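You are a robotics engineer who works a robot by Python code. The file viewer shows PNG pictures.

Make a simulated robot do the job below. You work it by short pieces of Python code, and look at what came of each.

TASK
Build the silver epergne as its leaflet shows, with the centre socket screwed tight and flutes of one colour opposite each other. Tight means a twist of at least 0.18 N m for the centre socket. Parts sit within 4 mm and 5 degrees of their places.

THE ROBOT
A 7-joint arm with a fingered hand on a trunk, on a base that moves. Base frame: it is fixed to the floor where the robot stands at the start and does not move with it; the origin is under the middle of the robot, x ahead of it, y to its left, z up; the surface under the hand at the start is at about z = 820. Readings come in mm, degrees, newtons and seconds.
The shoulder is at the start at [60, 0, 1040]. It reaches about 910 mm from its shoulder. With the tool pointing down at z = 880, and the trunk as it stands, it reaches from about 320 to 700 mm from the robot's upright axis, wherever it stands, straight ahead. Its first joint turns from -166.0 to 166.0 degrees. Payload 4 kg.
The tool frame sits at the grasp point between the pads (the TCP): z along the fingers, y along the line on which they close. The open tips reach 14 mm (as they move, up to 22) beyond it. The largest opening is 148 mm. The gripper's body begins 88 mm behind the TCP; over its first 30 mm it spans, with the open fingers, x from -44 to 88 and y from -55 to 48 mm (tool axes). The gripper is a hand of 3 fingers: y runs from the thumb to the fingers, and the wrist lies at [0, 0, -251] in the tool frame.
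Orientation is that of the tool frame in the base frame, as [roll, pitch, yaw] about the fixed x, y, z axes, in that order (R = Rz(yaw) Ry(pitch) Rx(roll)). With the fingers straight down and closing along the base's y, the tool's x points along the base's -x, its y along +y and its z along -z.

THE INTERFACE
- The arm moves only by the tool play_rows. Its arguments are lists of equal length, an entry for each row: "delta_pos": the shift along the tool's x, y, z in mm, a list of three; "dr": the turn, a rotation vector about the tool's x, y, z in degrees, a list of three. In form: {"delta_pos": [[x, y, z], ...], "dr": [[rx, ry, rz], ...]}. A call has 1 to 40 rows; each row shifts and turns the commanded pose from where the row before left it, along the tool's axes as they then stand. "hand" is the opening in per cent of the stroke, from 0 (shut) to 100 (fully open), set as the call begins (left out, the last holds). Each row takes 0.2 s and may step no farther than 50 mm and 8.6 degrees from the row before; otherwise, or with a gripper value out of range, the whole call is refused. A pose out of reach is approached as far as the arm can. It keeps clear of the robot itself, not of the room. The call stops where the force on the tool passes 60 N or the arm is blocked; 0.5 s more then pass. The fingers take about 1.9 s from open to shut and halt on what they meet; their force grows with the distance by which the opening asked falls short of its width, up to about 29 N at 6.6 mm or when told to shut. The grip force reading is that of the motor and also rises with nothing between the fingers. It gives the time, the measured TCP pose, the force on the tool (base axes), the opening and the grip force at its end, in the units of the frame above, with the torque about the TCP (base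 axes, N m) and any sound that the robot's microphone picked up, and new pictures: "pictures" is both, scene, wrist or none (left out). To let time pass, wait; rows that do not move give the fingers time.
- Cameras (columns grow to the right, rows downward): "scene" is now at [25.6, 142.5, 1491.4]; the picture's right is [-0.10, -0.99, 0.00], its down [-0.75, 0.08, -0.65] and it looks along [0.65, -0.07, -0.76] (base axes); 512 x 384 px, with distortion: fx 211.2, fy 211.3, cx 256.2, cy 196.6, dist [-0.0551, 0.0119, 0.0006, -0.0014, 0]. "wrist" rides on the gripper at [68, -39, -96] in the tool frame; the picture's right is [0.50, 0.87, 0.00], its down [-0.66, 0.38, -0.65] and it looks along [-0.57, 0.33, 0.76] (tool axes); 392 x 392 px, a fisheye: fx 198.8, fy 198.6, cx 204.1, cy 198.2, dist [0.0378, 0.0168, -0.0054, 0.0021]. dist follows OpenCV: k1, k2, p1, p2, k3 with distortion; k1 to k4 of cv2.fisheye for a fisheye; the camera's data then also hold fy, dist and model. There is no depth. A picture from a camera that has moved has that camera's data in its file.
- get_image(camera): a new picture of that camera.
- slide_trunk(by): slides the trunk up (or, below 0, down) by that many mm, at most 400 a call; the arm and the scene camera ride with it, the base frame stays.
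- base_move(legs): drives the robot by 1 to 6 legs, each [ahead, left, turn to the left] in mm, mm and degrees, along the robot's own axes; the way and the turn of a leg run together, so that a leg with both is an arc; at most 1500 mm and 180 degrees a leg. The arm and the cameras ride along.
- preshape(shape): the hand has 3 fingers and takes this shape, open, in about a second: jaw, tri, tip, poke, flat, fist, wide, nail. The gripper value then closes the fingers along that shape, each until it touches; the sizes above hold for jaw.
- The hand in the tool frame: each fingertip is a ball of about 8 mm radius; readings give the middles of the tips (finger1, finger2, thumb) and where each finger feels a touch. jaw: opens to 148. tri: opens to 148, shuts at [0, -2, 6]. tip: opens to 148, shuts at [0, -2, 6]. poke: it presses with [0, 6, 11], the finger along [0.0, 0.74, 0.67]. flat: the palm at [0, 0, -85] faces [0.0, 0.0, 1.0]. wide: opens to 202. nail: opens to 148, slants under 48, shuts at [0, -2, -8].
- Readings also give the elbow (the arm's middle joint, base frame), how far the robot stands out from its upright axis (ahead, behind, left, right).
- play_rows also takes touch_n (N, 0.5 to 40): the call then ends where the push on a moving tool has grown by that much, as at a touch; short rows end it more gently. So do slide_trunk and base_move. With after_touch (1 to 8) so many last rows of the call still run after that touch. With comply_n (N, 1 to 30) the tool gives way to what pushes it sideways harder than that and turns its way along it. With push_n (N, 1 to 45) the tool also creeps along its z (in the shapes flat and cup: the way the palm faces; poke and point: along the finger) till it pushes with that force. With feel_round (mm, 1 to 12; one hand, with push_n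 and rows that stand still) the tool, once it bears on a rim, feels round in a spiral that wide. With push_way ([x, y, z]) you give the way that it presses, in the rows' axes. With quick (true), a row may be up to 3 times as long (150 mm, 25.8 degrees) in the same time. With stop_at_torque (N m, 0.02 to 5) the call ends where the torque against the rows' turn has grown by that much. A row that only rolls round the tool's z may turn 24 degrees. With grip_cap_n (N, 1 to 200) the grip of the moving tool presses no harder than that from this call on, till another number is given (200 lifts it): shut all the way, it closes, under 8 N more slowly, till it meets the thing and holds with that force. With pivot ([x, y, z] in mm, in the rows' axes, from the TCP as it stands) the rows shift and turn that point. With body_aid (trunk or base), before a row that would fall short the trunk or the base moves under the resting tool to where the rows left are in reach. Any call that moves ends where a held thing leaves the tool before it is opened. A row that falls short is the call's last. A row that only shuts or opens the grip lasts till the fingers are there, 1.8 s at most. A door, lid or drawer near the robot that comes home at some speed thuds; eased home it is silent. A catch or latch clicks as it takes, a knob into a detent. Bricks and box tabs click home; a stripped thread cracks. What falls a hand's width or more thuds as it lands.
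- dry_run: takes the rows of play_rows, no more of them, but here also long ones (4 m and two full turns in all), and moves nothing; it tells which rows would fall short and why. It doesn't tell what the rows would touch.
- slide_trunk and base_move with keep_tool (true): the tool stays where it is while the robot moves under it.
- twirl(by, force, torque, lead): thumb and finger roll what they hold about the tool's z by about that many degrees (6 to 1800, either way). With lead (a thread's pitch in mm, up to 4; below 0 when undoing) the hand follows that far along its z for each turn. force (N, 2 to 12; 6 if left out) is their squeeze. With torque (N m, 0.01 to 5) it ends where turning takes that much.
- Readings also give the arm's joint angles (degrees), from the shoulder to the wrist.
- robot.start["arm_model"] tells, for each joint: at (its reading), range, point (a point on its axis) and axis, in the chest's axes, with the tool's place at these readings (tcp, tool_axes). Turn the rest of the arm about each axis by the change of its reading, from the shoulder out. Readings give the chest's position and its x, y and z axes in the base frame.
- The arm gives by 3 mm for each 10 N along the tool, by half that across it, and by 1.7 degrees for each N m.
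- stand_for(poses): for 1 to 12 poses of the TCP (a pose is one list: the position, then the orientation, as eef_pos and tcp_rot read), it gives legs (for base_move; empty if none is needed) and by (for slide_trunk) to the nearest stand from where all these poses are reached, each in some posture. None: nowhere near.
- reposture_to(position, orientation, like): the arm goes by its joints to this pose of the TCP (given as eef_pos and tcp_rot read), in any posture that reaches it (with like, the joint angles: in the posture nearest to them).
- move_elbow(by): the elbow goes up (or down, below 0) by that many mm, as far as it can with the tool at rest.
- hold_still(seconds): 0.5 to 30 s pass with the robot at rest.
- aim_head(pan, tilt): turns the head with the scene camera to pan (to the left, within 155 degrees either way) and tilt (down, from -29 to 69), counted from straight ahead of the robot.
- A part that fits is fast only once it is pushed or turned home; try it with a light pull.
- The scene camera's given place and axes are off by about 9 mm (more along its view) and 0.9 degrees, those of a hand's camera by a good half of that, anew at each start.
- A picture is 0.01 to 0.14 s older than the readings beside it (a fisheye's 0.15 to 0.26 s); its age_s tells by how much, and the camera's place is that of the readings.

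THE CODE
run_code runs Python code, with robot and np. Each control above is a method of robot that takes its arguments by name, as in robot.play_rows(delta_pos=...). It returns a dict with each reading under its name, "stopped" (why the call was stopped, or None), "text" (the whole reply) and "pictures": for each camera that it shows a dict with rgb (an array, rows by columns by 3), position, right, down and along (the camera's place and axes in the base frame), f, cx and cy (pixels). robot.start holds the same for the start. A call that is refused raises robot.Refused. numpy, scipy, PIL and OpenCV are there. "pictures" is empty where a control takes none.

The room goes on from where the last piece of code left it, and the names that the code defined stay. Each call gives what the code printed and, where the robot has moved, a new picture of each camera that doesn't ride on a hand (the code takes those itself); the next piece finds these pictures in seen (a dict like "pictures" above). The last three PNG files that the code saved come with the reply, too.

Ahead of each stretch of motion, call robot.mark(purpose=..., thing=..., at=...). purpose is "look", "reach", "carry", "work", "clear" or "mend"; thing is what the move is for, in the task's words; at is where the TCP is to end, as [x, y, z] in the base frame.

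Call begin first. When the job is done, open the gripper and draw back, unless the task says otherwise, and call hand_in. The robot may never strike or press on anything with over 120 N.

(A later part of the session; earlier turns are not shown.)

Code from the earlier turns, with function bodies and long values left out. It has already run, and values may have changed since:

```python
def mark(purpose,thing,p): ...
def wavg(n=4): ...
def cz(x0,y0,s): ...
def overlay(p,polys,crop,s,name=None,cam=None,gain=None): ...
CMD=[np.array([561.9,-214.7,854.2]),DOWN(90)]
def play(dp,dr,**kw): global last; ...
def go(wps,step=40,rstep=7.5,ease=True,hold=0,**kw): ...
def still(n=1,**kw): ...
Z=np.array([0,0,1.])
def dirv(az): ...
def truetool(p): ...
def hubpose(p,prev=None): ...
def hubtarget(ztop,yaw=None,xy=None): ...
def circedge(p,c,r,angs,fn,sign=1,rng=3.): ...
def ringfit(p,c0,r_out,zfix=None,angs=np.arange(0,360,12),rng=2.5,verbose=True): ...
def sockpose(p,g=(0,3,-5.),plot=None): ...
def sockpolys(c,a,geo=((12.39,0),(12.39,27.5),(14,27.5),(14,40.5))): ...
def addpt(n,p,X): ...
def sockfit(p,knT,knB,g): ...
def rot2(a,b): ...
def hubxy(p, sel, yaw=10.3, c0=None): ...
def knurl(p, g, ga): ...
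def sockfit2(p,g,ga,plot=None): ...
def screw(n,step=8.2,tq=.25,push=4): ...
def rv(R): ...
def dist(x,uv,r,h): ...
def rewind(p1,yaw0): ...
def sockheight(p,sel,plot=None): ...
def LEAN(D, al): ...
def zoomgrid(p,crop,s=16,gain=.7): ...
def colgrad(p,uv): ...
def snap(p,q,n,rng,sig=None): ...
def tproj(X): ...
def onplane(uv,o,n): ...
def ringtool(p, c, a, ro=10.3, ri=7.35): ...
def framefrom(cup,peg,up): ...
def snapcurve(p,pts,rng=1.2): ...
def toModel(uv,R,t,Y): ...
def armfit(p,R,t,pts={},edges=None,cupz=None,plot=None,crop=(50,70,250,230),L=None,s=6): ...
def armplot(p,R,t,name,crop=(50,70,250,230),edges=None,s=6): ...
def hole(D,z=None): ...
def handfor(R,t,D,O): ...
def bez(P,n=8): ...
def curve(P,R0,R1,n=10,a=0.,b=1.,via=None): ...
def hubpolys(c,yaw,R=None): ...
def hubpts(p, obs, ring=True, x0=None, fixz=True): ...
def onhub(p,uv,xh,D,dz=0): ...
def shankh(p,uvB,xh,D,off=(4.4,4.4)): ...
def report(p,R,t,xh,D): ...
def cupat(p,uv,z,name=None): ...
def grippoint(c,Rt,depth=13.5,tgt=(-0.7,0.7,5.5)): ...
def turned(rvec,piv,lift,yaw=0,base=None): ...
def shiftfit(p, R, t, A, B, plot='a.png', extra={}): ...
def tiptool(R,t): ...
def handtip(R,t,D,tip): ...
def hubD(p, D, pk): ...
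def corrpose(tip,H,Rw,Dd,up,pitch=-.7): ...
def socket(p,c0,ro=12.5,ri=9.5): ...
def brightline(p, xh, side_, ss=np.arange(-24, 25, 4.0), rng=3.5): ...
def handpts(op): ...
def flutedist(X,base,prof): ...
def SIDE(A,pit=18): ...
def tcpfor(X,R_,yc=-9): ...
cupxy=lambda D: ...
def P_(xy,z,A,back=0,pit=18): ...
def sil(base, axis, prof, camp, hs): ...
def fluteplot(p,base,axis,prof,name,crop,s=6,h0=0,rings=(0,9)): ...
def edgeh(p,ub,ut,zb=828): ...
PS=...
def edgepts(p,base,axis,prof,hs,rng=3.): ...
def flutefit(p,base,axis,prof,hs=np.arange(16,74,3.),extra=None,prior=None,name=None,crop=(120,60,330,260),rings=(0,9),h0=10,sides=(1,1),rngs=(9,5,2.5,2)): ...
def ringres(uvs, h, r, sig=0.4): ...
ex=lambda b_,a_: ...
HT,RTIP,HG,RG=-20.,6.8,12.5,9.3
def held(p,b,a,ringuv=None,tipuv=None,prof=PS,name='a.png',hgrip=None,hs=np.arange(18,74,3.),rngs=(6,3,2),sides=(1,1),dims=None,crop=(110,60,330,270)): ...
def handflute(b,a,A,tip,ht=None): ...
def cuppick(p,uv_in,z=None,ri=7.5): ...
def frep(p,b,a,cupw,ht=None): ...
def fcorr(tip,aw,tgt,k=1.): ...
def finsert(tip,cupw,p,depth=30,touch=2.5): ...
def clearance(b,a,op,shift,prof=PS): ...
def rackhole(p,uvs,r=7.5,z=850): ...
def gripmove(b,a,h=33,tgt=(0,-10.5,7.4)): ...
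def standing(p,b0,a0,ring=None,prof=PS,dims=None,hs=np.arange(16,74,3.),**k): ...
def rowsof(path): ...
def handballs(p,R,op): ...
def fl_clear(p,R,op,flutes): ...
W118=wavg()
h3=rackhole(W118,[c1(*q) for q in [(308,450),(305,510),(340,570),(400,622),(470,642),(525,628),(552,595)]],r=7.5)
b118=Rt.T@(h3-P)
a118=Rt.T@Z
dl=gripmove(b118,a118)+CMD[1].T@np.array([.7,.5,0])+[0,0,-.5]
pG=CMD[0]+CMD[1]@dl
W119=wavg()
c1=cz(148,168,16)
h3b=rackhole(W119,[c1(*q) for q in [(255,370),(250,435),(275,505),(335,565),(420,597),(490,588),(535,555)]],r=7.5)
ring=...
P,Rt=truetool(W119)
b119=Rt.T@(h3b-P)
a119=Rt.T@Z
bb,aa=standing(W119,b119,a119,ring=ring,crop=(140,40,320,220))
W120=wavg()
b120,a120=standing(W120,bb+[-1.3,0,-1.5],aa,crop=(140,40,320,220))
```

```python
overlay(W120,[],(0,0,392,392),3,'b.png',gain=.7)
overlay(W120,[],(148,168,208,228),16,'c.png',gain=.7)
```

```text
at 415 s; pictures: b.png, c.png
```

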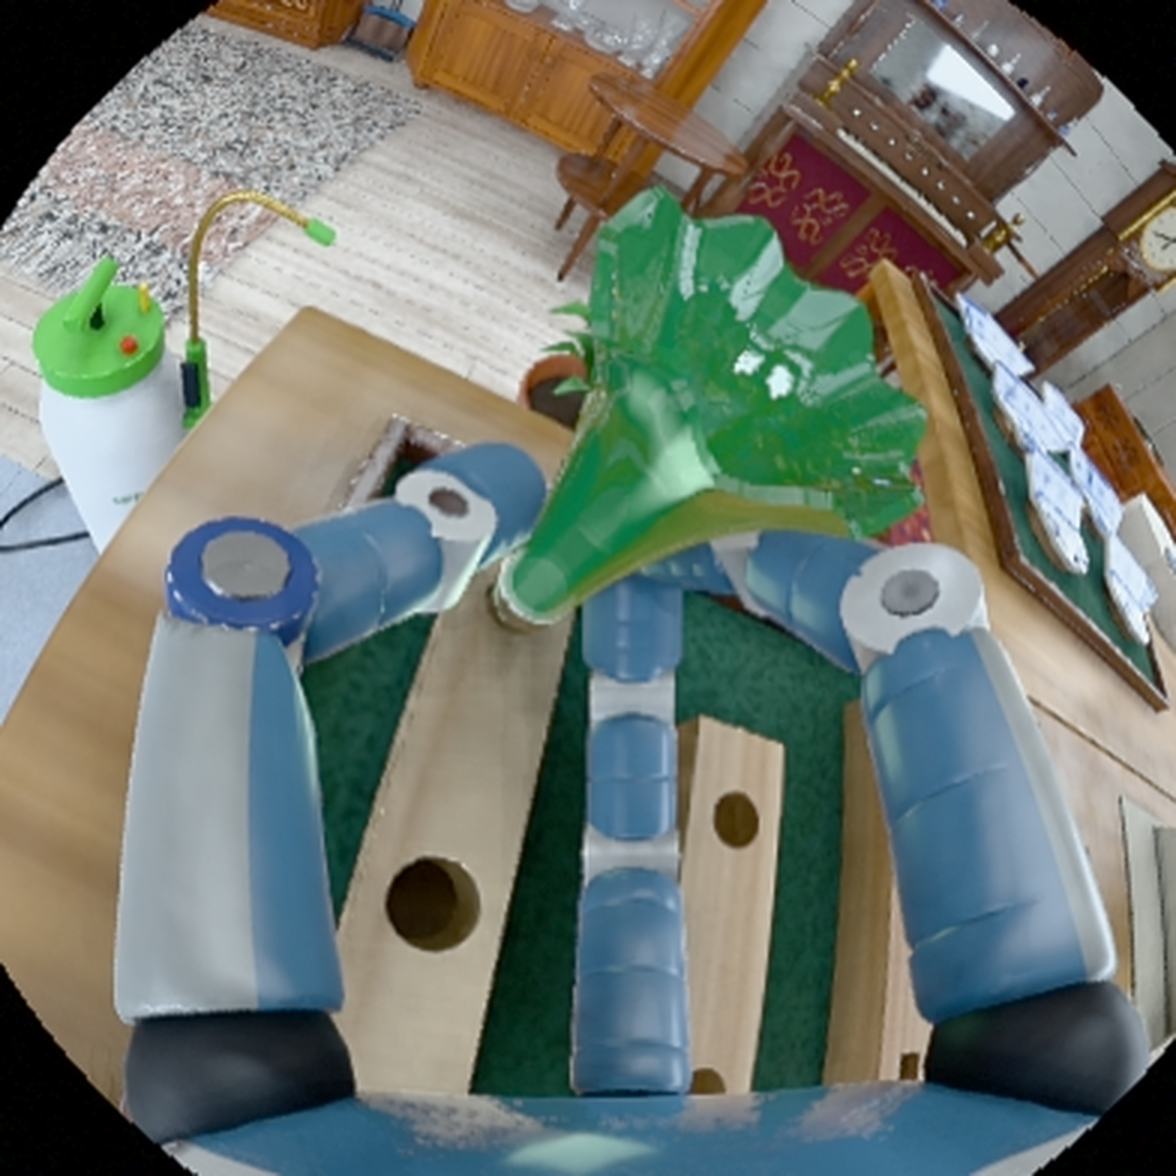

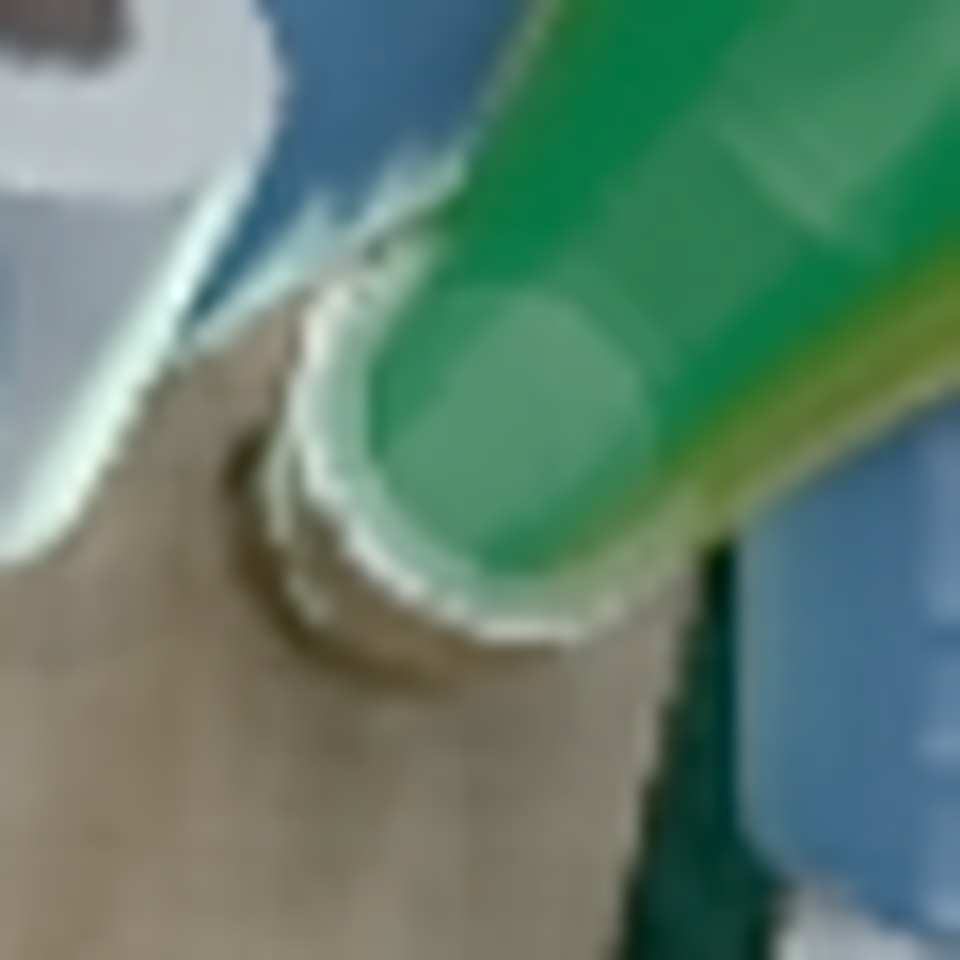

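```python
c1=cz(148,168,16)
ring=np.array([c1(*q) for q in [(325,290),(295,360),(290,440),(325,530),(390,595),(470,635),(560,645),(630,615),(690,555)]])
h3c=rackhole(W120,[c1(*q) for q in [(235,440),(220,500),(240,580),(290,650),(360,690),(430,698),(475,680)]],r=7.5)
P,Rt=truetool(W120); bh=Rt.T@(h3c-P); print(bh+33*Rt.T@Z)
ex=lambda b_,a_:np.r_[(b_-bh)/.8,ringres(ring,HG,RG,.3)(b_,a_)]
b120,a120=flutefit(W120,bh,Rt.T@np.array([0,-.12,1]),PS,extra=ex,name='a.png',rngs=(8,5,2.5,2),rings=(0,HG),crop=(140,40,320,230))
print('lean',np.degrees(Rt@a120)[:2])
```

```text
hole [414.669  57.642] [ 0.4  0.1 -0.3 -0.1  0.   0.3  0.2]
[ -1.147 -10.086   4.462]
base [-31.952  -9.172  15.382] axis [ 0.923  0.015 -0.384] at tips [ 0.    -8.67   2.076] rms 0.85
lean [ 0.889 -3.536]
at 415 s; pictures: a.png
```

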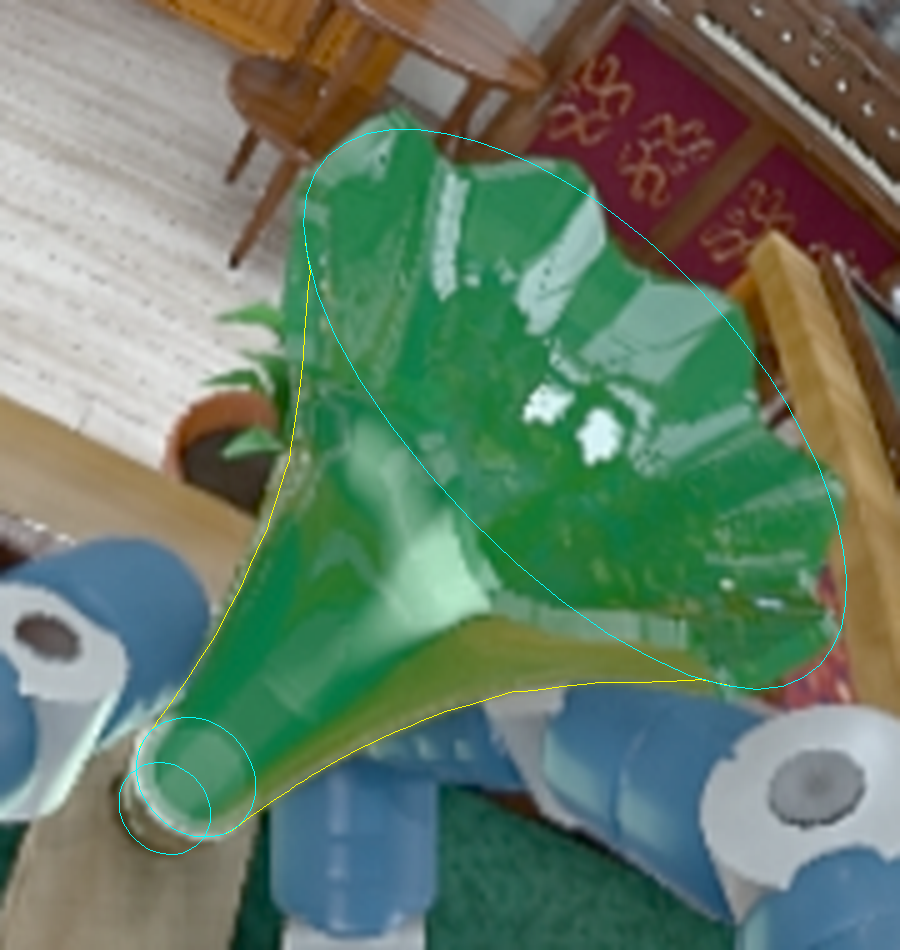

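```python
mark('mend','green flute',CMD[0]+CMD[1]@[0,0,-2.8])
play([[0,0,0]]*3+[[0,0,-1.8],[0,0,-1.0]],[[0,0,0]]*5,hand=26,pictures='none')
W121=wavg()
overlay(W121,[],(148,168,203,223),16,'b.png',gain=.7)
bb,aa=standing(W121,bh+[0,0,2.8],Rt.T@Z,crop=(140,40,320,220)); print(bb+33*aa)
```

```text
t 417.1 stopped: None | pT [424.856  55.215 888.8  ] z [0.005, 0.946, -0.326] yaw -0.3 | F_T [0.088 0.918 0.   ] M [0.02, 0.02, 0.0] gap 38.7 grip 0.1
    {'shape': 'jaw', 'fingertips': [[22.3, 13.5, 6.4], [-23.0, 11.9, 6.1], [-0.2, -28.7, 6.5]], 'joint angles': [20.0, 91.4, 60.1, 63.4, 9.7, -38.4, 20.0], "joints allow a turn about the tool's z of": [190.0, -360.0]}
    cmd [424.105  52.22  888.9  ] meas-cmd [ 1.22   2.423 -0.228] [0.01, -0.05, -0.23]
base [-34.372  -8.947  16.415] axis [ 0.945  0.    -0.327] at tips [ 0.    -8.94   4.511] rms 0.77
lean [-0.004 -0.039]
[-3.189 -8.941  5.615]
at 417 s; pictures: scene, b.png, a.png
```

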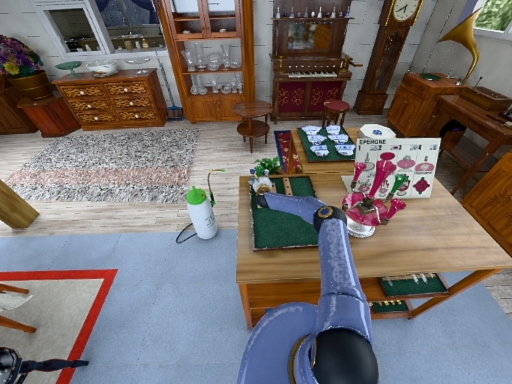

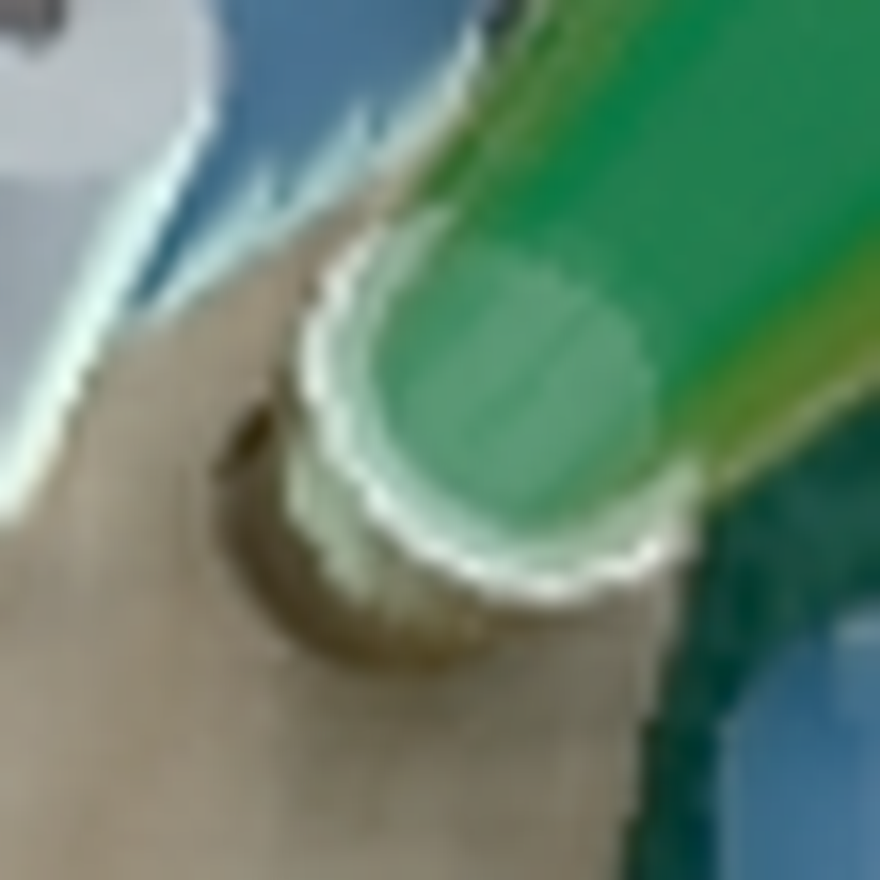

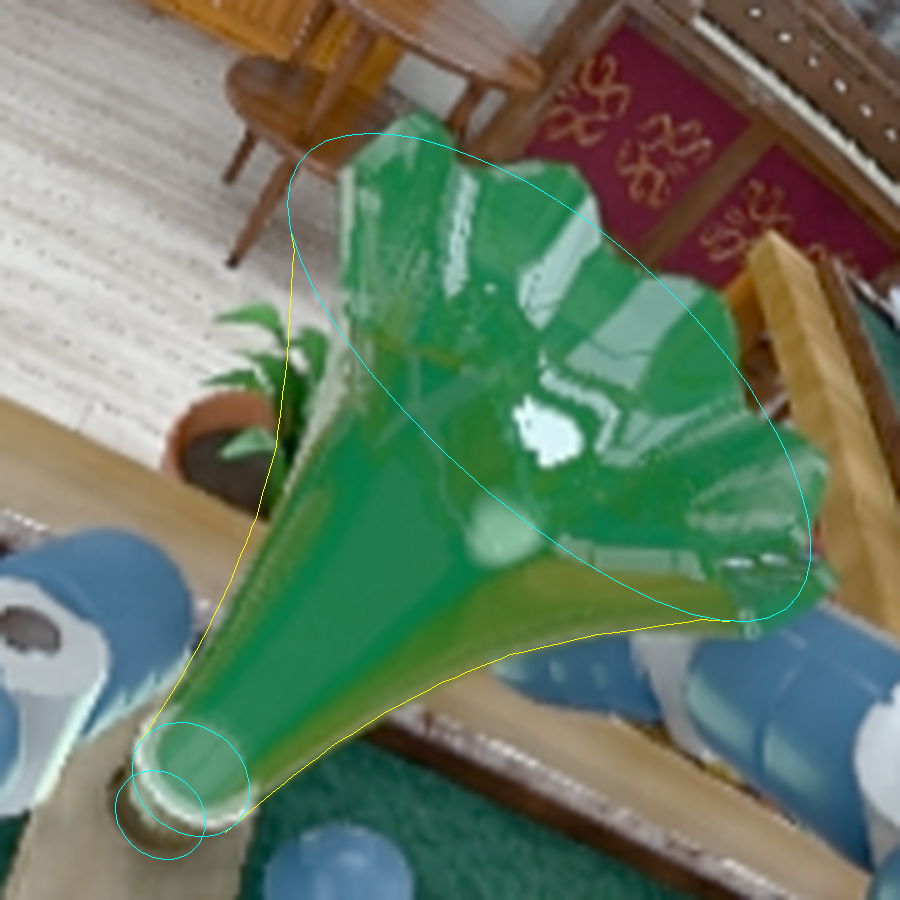

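```python
c1=cz(148,168,16)
ring=np.array([c1(*q) for q in [(360,225),(315,285),(298,360),(320,445),(375,525),(455,582),(545,605),(625,590),(690,545)]])
h3d=rackhole(W121,[c1(*q) for q in [(255,408),(215,470),(218,540),(260,612),(325,660),(400,680),(470,665)]],r=7.5)
P,Rt=truetool(W121); bh=Rt.T@(h3d-P); print(P,bh,bh+33*Rt.T@Z)
ex=lambda b_,a_:np.r_[(b_-bh)/.8,ringres(ring,HG,RG,.3)(b_,a_)]
b121,a121=flutefit(W121,bh,Rt.T@np.array([0.05,0,1]),PS,extra=ex,name='a.png',rngs=(6,4,2.5,2),rings=(0,HG),crop=(140,40,320,230))
print('lean',np.degrees(Rt@a121)[:2])
for W in (W119,W120,W121): print(truetool(W)[0])
```

```text
hole [414.563  58.798] [ 0.1  0.2  0.1 -0.1 -0.2  0.1  0.3]
[424.654  53.133 887.899] [-33.977 -10.115  17.707] [ -2.786 -10.107   6.93 ]
base [-30.161  -9.695  15.43 ] axis [ 0.935  0.023 -0.353] at tips [ 0.    -8.953  4.049] rms 1.01
lean [ 1.299 -1.614]
[425.684  53.089 884.38 ]
[424.747  53.772 885.53 ]
[424.654  53.133 887.899]
at 417 s; pictures: a.png
```

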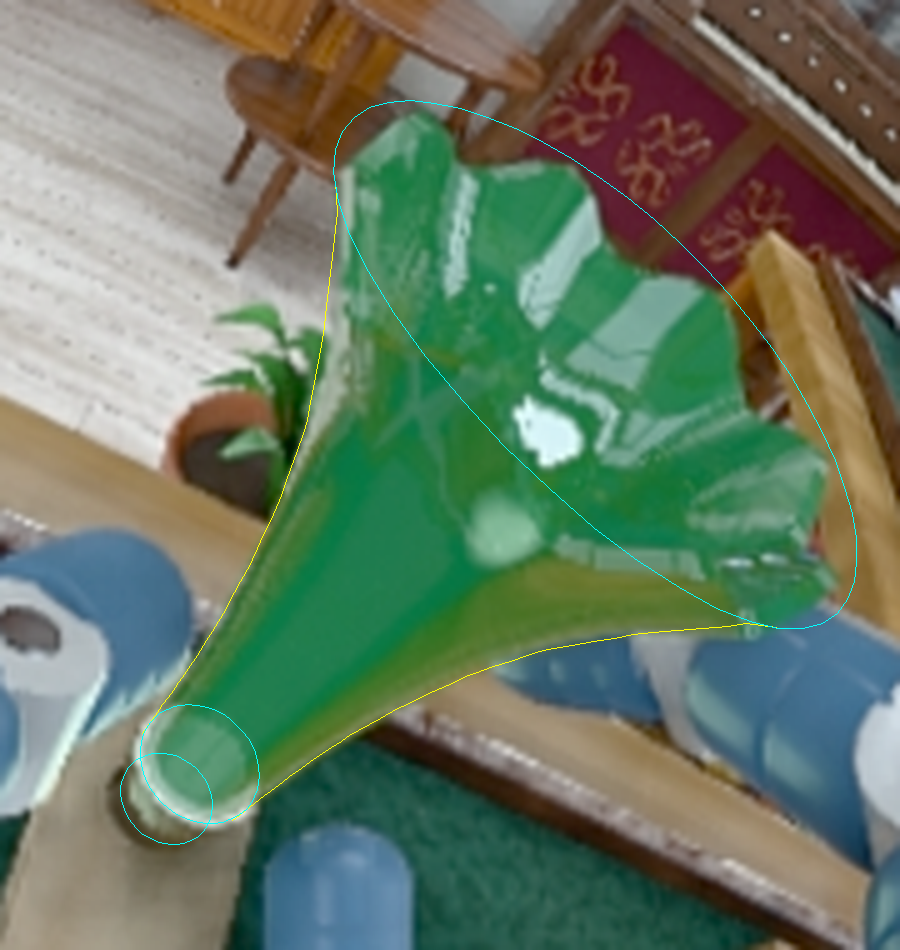

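```python
mark('mend','green flute',CMD[0]+CMD[1]@[-1,0,-2])
play([[-1.,0,-2.]],[[0,0,0]],pictures='none')
W122=wavg()
overlay(W122,[],(148,168,203,223),16,'b.png',gain=.7)
```

```text
t 417.5 stopped: None | pT [423.561  50.904 887.4  ] z [0.002, 0.946, -0.326] yaw -0.1 | F_T [-0.131  0.568  0.1  ] M [-0.02, -0.0, 0.04] gap 38.7 grip 0.1
    {'shape': 'jaw', 'fingertips': [[22.3, 13.5, 6.4], [-23.0, 11.9, 6.1], [-0.2, -28.7, 6.5]], 'joint angles': [20.2, 91.4, 60.1, 64.2, 9.5, -38.8, 20.1], "joints allow a turn about the tool's z of": [190.0, -360.0]}
    cmd [424.105  50.003 888.606] meas-cmd [-0.489  1.092 -1.434] [-0.05, -0.04, -0.04]
at 418 s; pictures: scene, b.png
```

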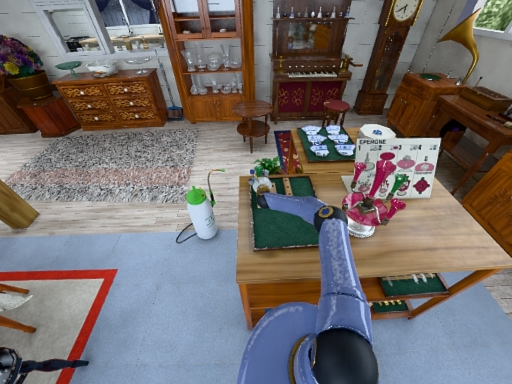

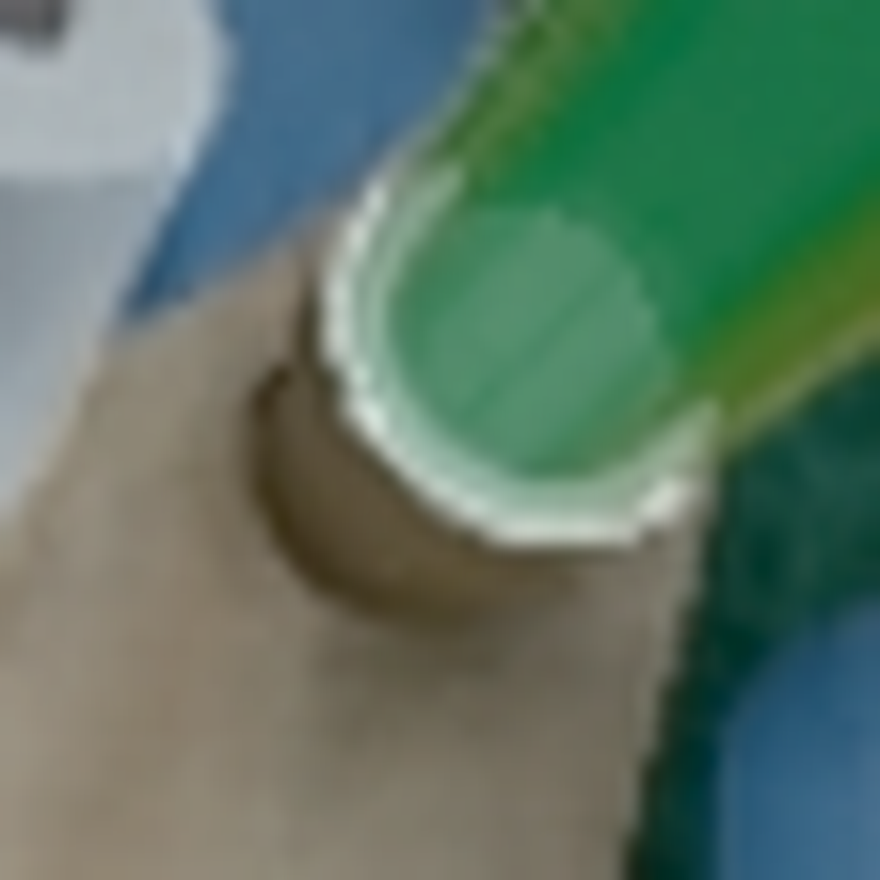

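```python
c1=cz(148,168,16)
ring=np.array([c1(*q) for q in [(385,165),(338,225),(320,310),(342,405),(400,480),(480,538),(560,552),(640,545),(700,495)]])
h3e=rackhole(W122,[c1(*q) for q in [(280,362),(245,410),(250,490),(290,565),(355,612),(430,630),(500,612)]],r=7.5)
P,Rt=truetool(W122); bh=Rt.T@(h3e-P); az=Rt.T@Z; print(P,bh,'upright at tips',bh-az*bh[0]/az[0])
ex=lambda b_,a_:np.r_[(b_-bh)/.8,ringres(ring,HG,RG,.3)(b_,a_)]
b122,a122=flutefit(W122,bh,a121,PS,extra=ex,name='a.png',rngs=(4,2.5,2),rings=(0,HG),crop=(140,40,320,230))
print('lean',np.degrees(Rt@a122)[:2])
```

```text
hole [415.424  60.034] [ 0.2  0.3 -0.1 -0.1 -0.1  0.1  0.3]
[425.039  51.531 887.617] [-32.84   -9.595  20.23 ] upright at tips [ 0.    -9.628  8.97 ]
base [-31.303  -8.737  19.998] axis [ 0.933  0.018 -0.359] at tips [ 0.    -8.15   7.966] rms 0.85
lean [ 1.054 -2.101]
at 418 s; pictures: a.png
```

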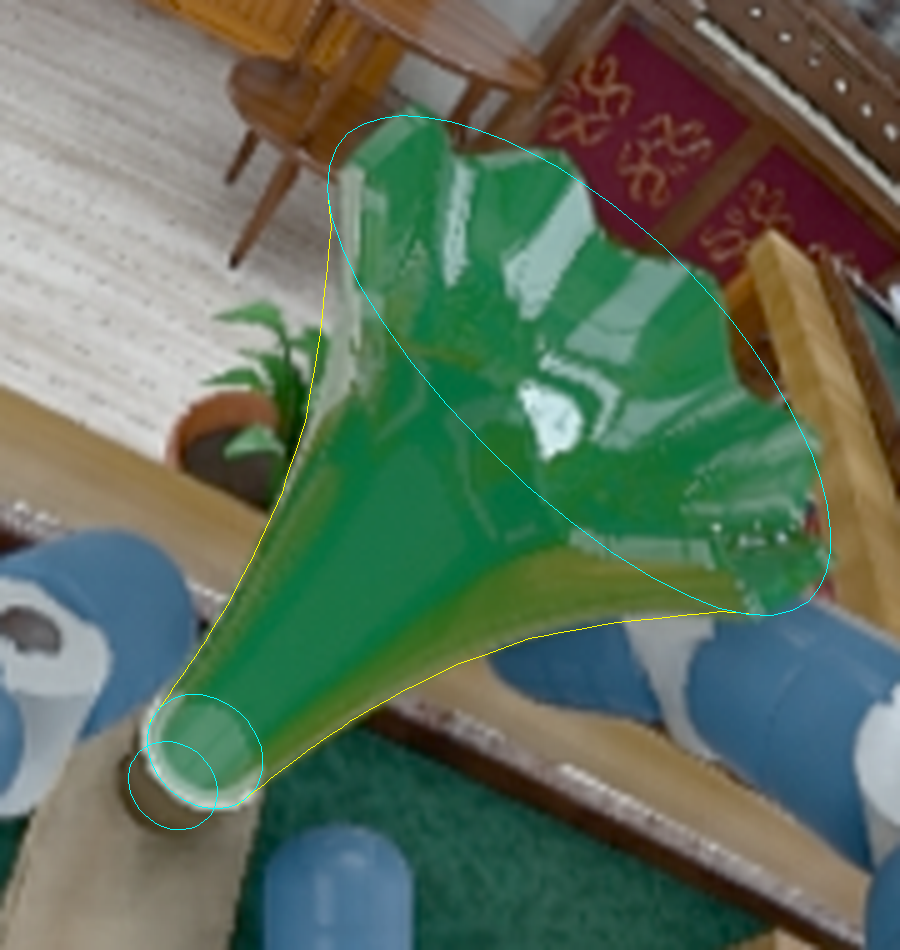

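```python
mark('reach','green flute',CMD[0])
still(10,hand=0,grip_cap_n=9,pictures='none')
W123=wavg()
overlay(W123,[],(148,168,203,223),16,'b.png',gain=.7)
ex=lambda b_,a_:(b_-b122)/.8
b123,a123=flutefit(W123,b122,a122,PS,extra=ex,name='a.png',rngs=(5,3,2),rings=(0,HG),crop=(140,40,320,230))
print('lean',np.degrees(Rt@a123)[:2])
```

```text
t 420.3 stopped: None | pT [423.718  51.063 887.2  ] z [0.003, 0.945, -0.327] yaw -0.2 | F_T [-0.033  0.221 -0.3  ] M [0.01, -0.0, 0.02] gap 18.1 grip 5.7
    {'mean force': [-0.04, -0.07, -0.12], 'shape': 'jaw', 'fingertips': [[6.8, 4.5, 5.8], [-6.8, 3.9, 5.0], [-0.2, -26.5, 5.9]], 'touch': [[2.6, 2.0, 6.2], None, [0.5, -21.8, 9.5]], 'joint angles': [20.2, 91.4, 60.1, 64.1, 9.6, -38.8, 20.1], "joints allow a turn about the tool's z of": [190.0, -360.0]}
    cmd [424.105  50.003 888.606] meas-cmd [ 0.003  1.408 -1.537] [-0.11, -0.04, -0.15]
base [-31.049  -4.471  33.287] axis [ 0.869 -0.064 -0.491] at tips [ 0.    -6.741 15.718] rms 2.69
lean [ -3.605 -10.49 ]
at 420 s; pictures: scene, b.png, a.png
```

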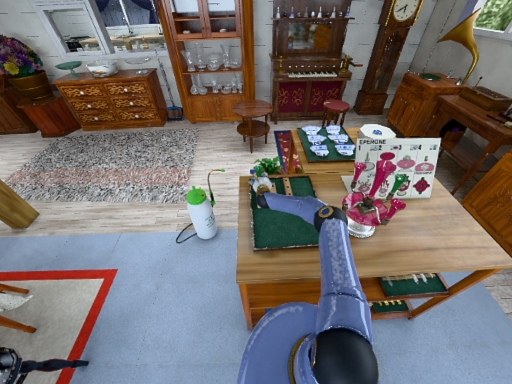

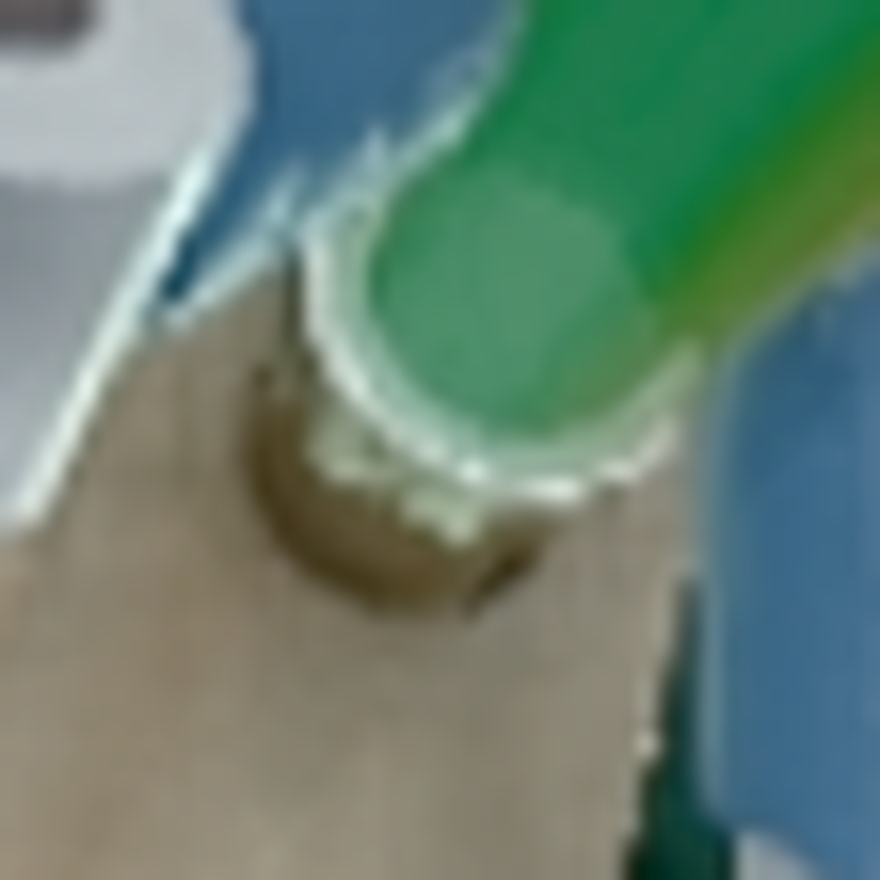

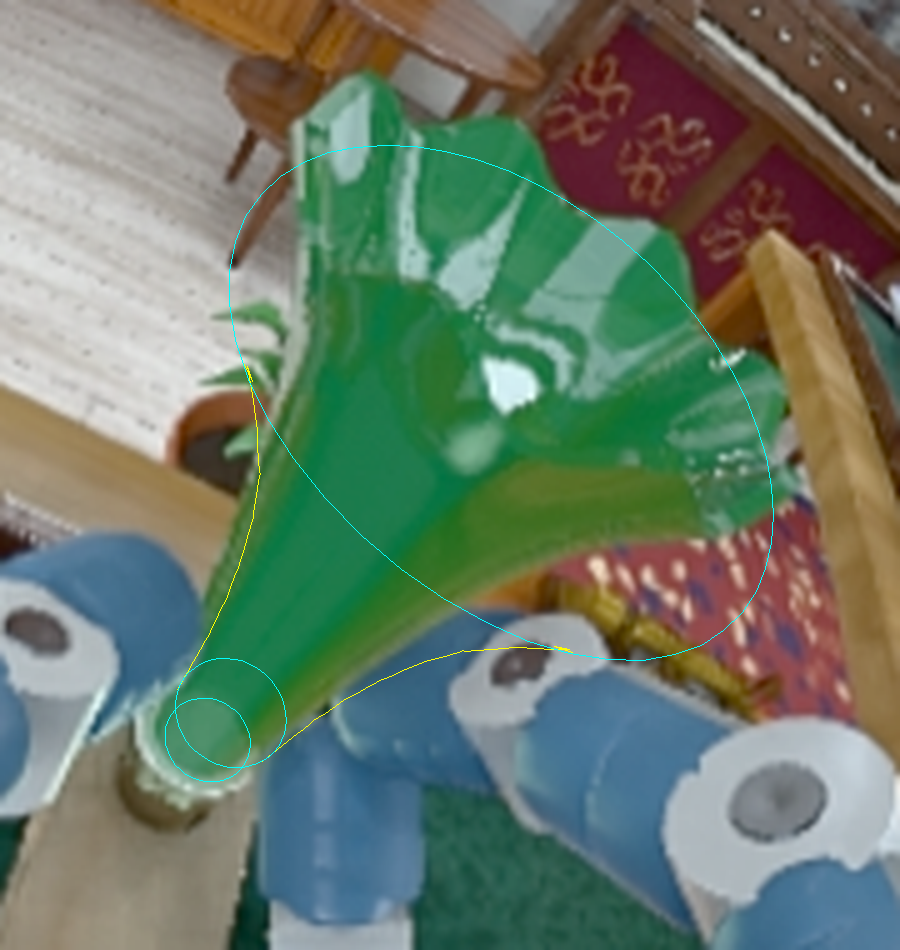

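```python
c1=cz(148,168,16)
ring=np.array([c1(*q) for q in [(302,235),(305,310),(335,385),(395,450),(470,490),(555,505),(630,485),(680,440)]])
h3f=rackhole(W123,[c1(*q) for q in [(258,375),(240,440),(255,510),(305,575),(375,612),(460,617),(520,585),(545,545)]],r=7.5)
P,Rt=truetool(W123); bh=Rt.T@(h3f-P); az=Rt.T@Z; print(P,bh,'upright at tips',bh-az*bh[0]/az[0])
ex=lambda b_,a_:np.r_[(b_-bh)/.6,ringres(ring,HG,RG,.3)(b_,a_)]
b123,a123=flutefit(W123,bh,Rt.T@np.array([-.02,.02,1]),PS,extra=ex,name='a.png',rngs=(4,2.5,2),rings=(0,HG),crop=(140,40,320,230),hs=np.arange(30,76,3.))
print('lean',np.degrees(Rt@a123)[:2])
```

```text
hole [415.491  60.378] [ 0.3  0.2  0.  -0.  -0.1  0.1  0.2  0.2]
[425.245  51.638 887.499] [-32.644  -9.747  20.423] upright at tips [ 0.    -9.772  9.217]
base [-30.23  -10.07   20.726] axis [ 0.942 -0.017 -0.336] at tips [  0.    -10.628   9.925] rms 0.92
lean [-0.955 -0.712]
at 420 s; pictures: a.png
```

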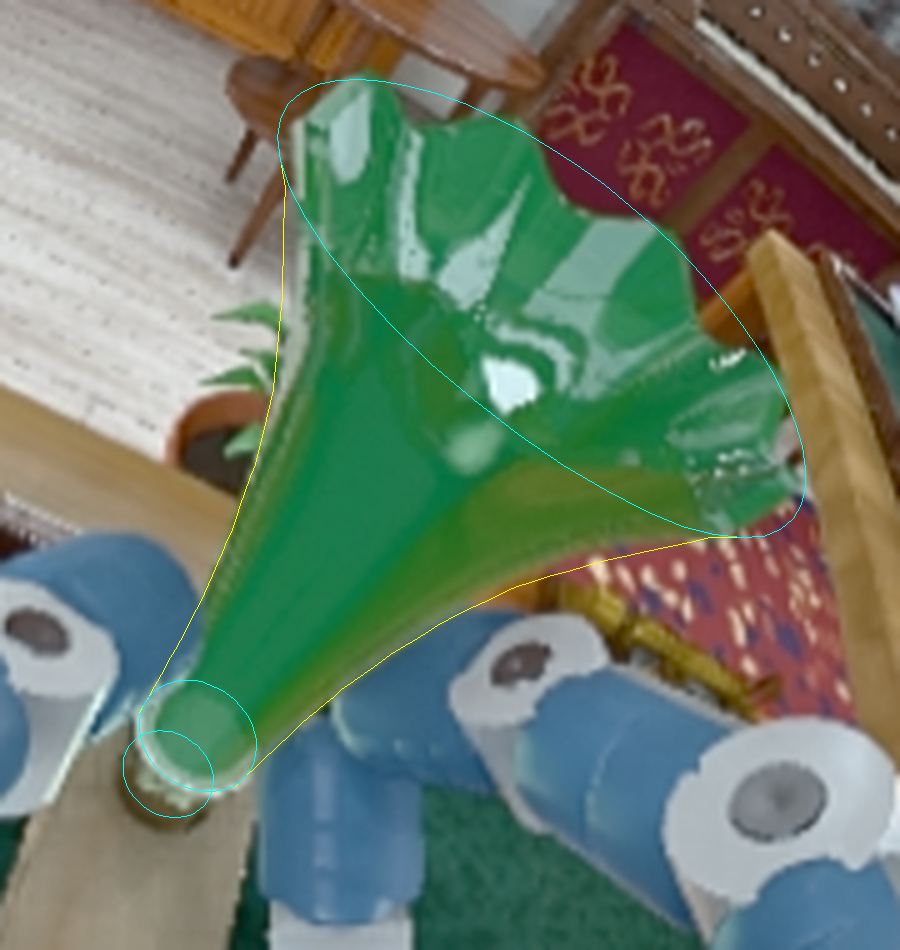

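```python
mark('mend','green flute',CMD[0]+CMD[1]@[0,0,1.3])
play([[0,0,0]]*2+[[0,0,1.3]],[[0,0,0]]*3,hand=24,pictures='none')
W124=wavg()
overlay(W124,[],(148,168,203,223),16,'b.png',gain=.7)
```

```text
t 422.0 stopped: None | pT [423.623  51.094 887.3  ] z [0.003, 0.945, -0.327] yaw -0.2 | F_T [ 0.224 -0.283 -0.1  ] M [0.02, -0.02, -0.04] gap 36.7 grip 0.1
    {'shape': 'jaw', 'fingertips': [[22.4, 12.6, 6.1], [-21.4, 12.4, 5.4], [-0.3, -26.0, 5.9]], 'joint angles': [20.2, 91.4, 60.1, 64.1, 9.6, -38.8, 20.1], "joints allow a turn about the tool's z of": [190.0, -360.0]}
    cmd [424.105  51.232 888.182] meas-cmd [-0.069  0.104 -1.021] [-0.11, -0.02, -0.15]
at 422 s; pictures: scene, b.png
```

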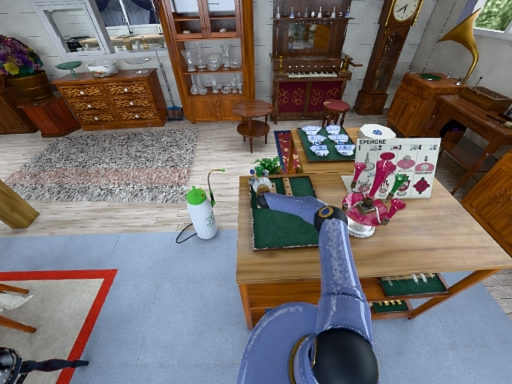

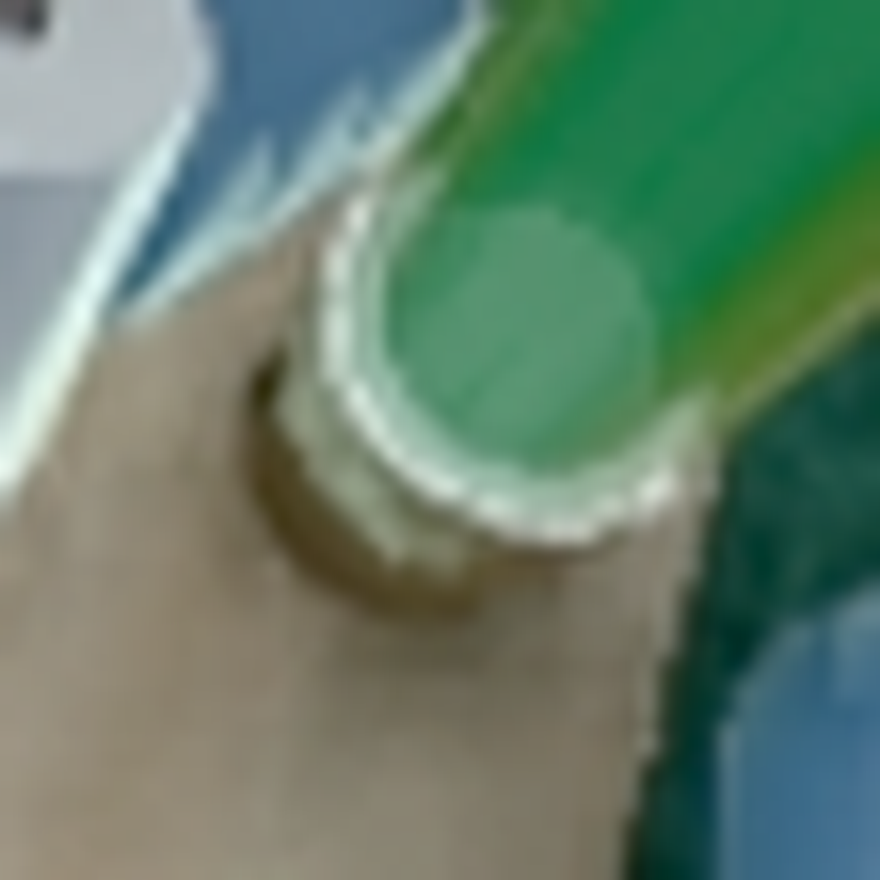

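```python
play([[0,-.3,1.2]],[[0,0,0]],pictures='none')
W125=wavg()
overlay(W125,[],(148,168,203,223),16,'b.png',gain=.7)
```

```text
t 422.6 stopped: None | pT [423.972  55.081 887.4  ] z [0.005, 0.946, -0.326] yaw -0.3 | F_T [-0.416  0.661  0.4  ] M [0.0, -0.02, 0.03] gap 36.6 grip 0.0
    {'shape': 'jaw', 'fingertips': [[22.4, 12.6, 6.1], [-21.4, 12.4, 5.4], [-0.3, -26.0, 5.9]], 'touch': [None, None, [1.2, -19.5, 7.9]], 'joint angles': [19.9, 91.5, 60.1, 63.2, 9.7, -38.3, 20.0], "joints allow a turn about the tool's z of": [190.0, -360.0]}
    cmd [423.805  52.367 887.792] meas-cmd [ 0.847  2.353 -0.201] [-0.01, -0.04, -0.23]
at 423 s; pictures: scene, b.png
```

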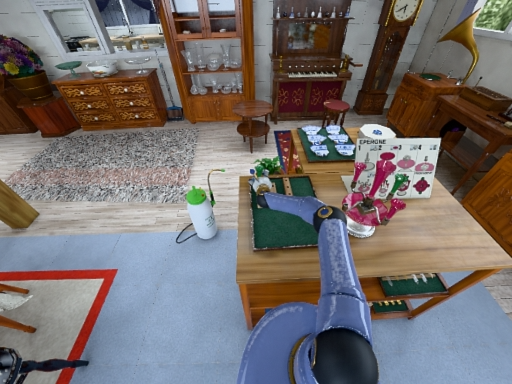

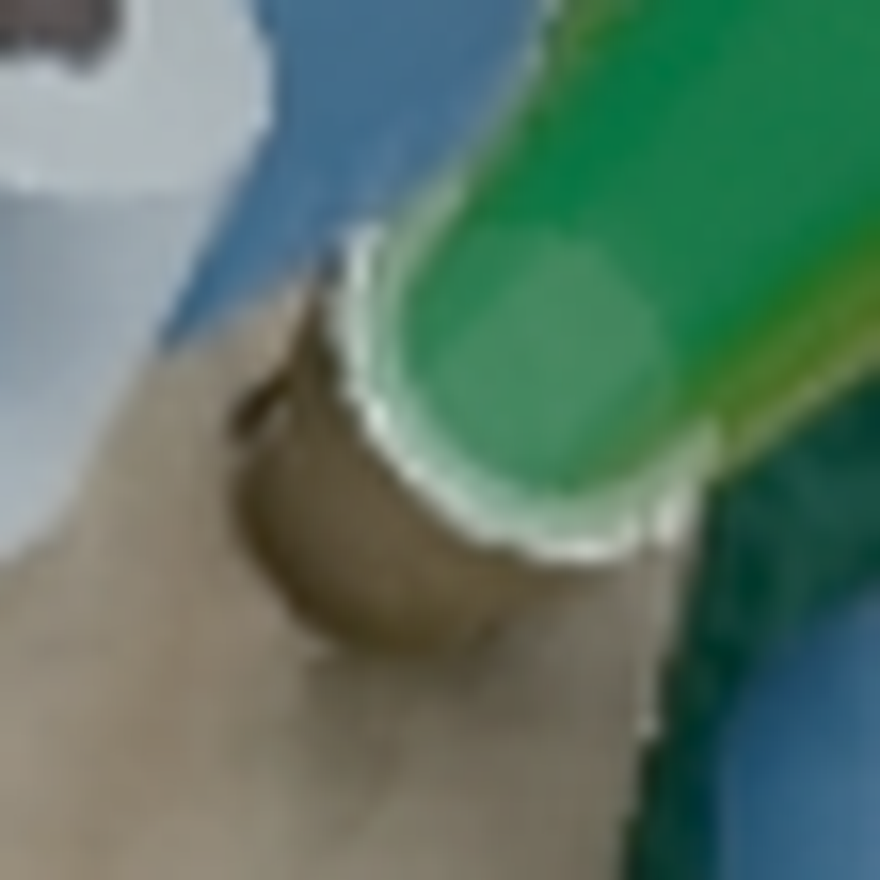

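```python
c1=cz(148,168,16)
ring=np.array([c1(*q) for q in [(350,235),(332,310),(350,400),(405,485),(485,542),(570,565),(650,548),(700,505)]])
h3g=rackhole(W125,[c1(*q) for q in [(285,375),(232,425),(232,505),(275,585),(335,640),(410,662),(480,645)]],r=7.5)
P,Rt=truetool(W125); bh=Rt.T@(h3g-P); az=Rt.T@Z; print(P,bh,'upright at tips',bh-az*bh[0]/az[0])
ex=lambda b_,a_:np.r_[(b_-bh)/.6,ringres(ring,HG,RG,.3)(b_,a_)]
b125,a125=flutefit(W125,bh,Rt.T@np.array([.02,.02,1]),PS,extra=ex,name='a.png',rngs=(5,3,2),rings=(0,HG),crop=(140,40,320,230),hs=np.arange(30,76,3.))
print('lean',np.degrees(Rt@a125)[:2])
```

```text
hole [414.737  59.487] [ 0.   0.4 -0.  -0.3  0.   0.2  0.2]
[424.929  53.783 885.495] [-31.703 -10.197  16.949] upright at tips [  0.    -10.207   6.004]
base [-29.624  -9.419  17.042] axis [ 0.946  0.047 -0.322] at tips [ 0.    -7.932  6.965] rms 0.74
lean [2.739 0.252]
at 423 s; pictures: a.png
```

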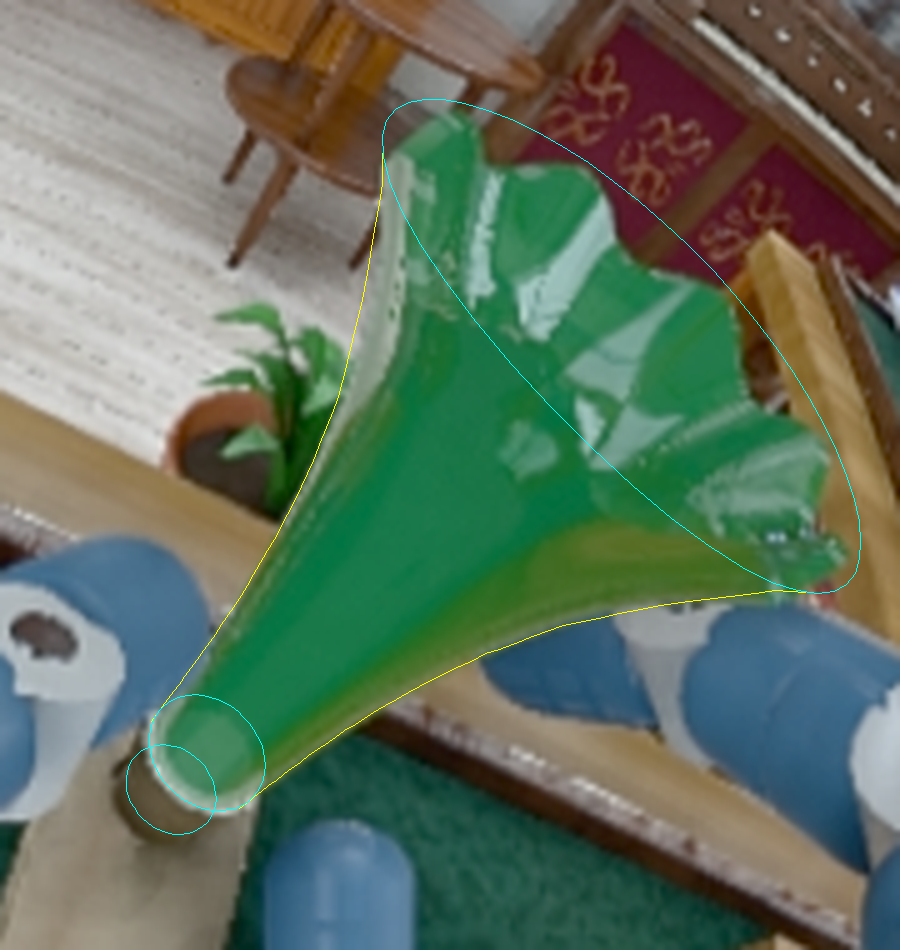

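```python
mark('reach','green flute',CMD[0])
still(11,hand=0,grip_cap_n=9,pictures='none')
W126=wavg()
overlay(W126,[],(148,168,203,223),16,'b.png',gain=.7)
overlay(W126,[],(140,40,320,230),5,'a.png',gain=.7)
```

```text
t 425.0 stopped: None | pT [423.941  54.986 887.   ] z [0.003, 0.945, -0.327] yaw -0.2 | F_T [-0.568 -0.131  0.6  ] M [-0.02, -0.03, -0.01] gap 18.6 grip 9.0
    {'mean force': [-0.16, -0.28, 0.11], 'shape': 'jaw', 'fingertips': [[5.9, 4.5, 6.5], [-6.7, 4.2, 5.4], [-0.4, -27.0, 5.9]], 'touch': [None, None, [1.5, -22.3, 8.5]], 'joint angles': [19.9, 91.5, 60.1, 63.3, 9.7, -38.3, 20.0], "joints allow a turn about the tool's z of": [190.0, -360.0]}
    cmd [423.805  52.367 887.792] meas-cmd [ 0.447  2.14  -0.611] [-0.09, -0.03, -0.13]
at 425 s; pictures: scene, b.png, a.png
```

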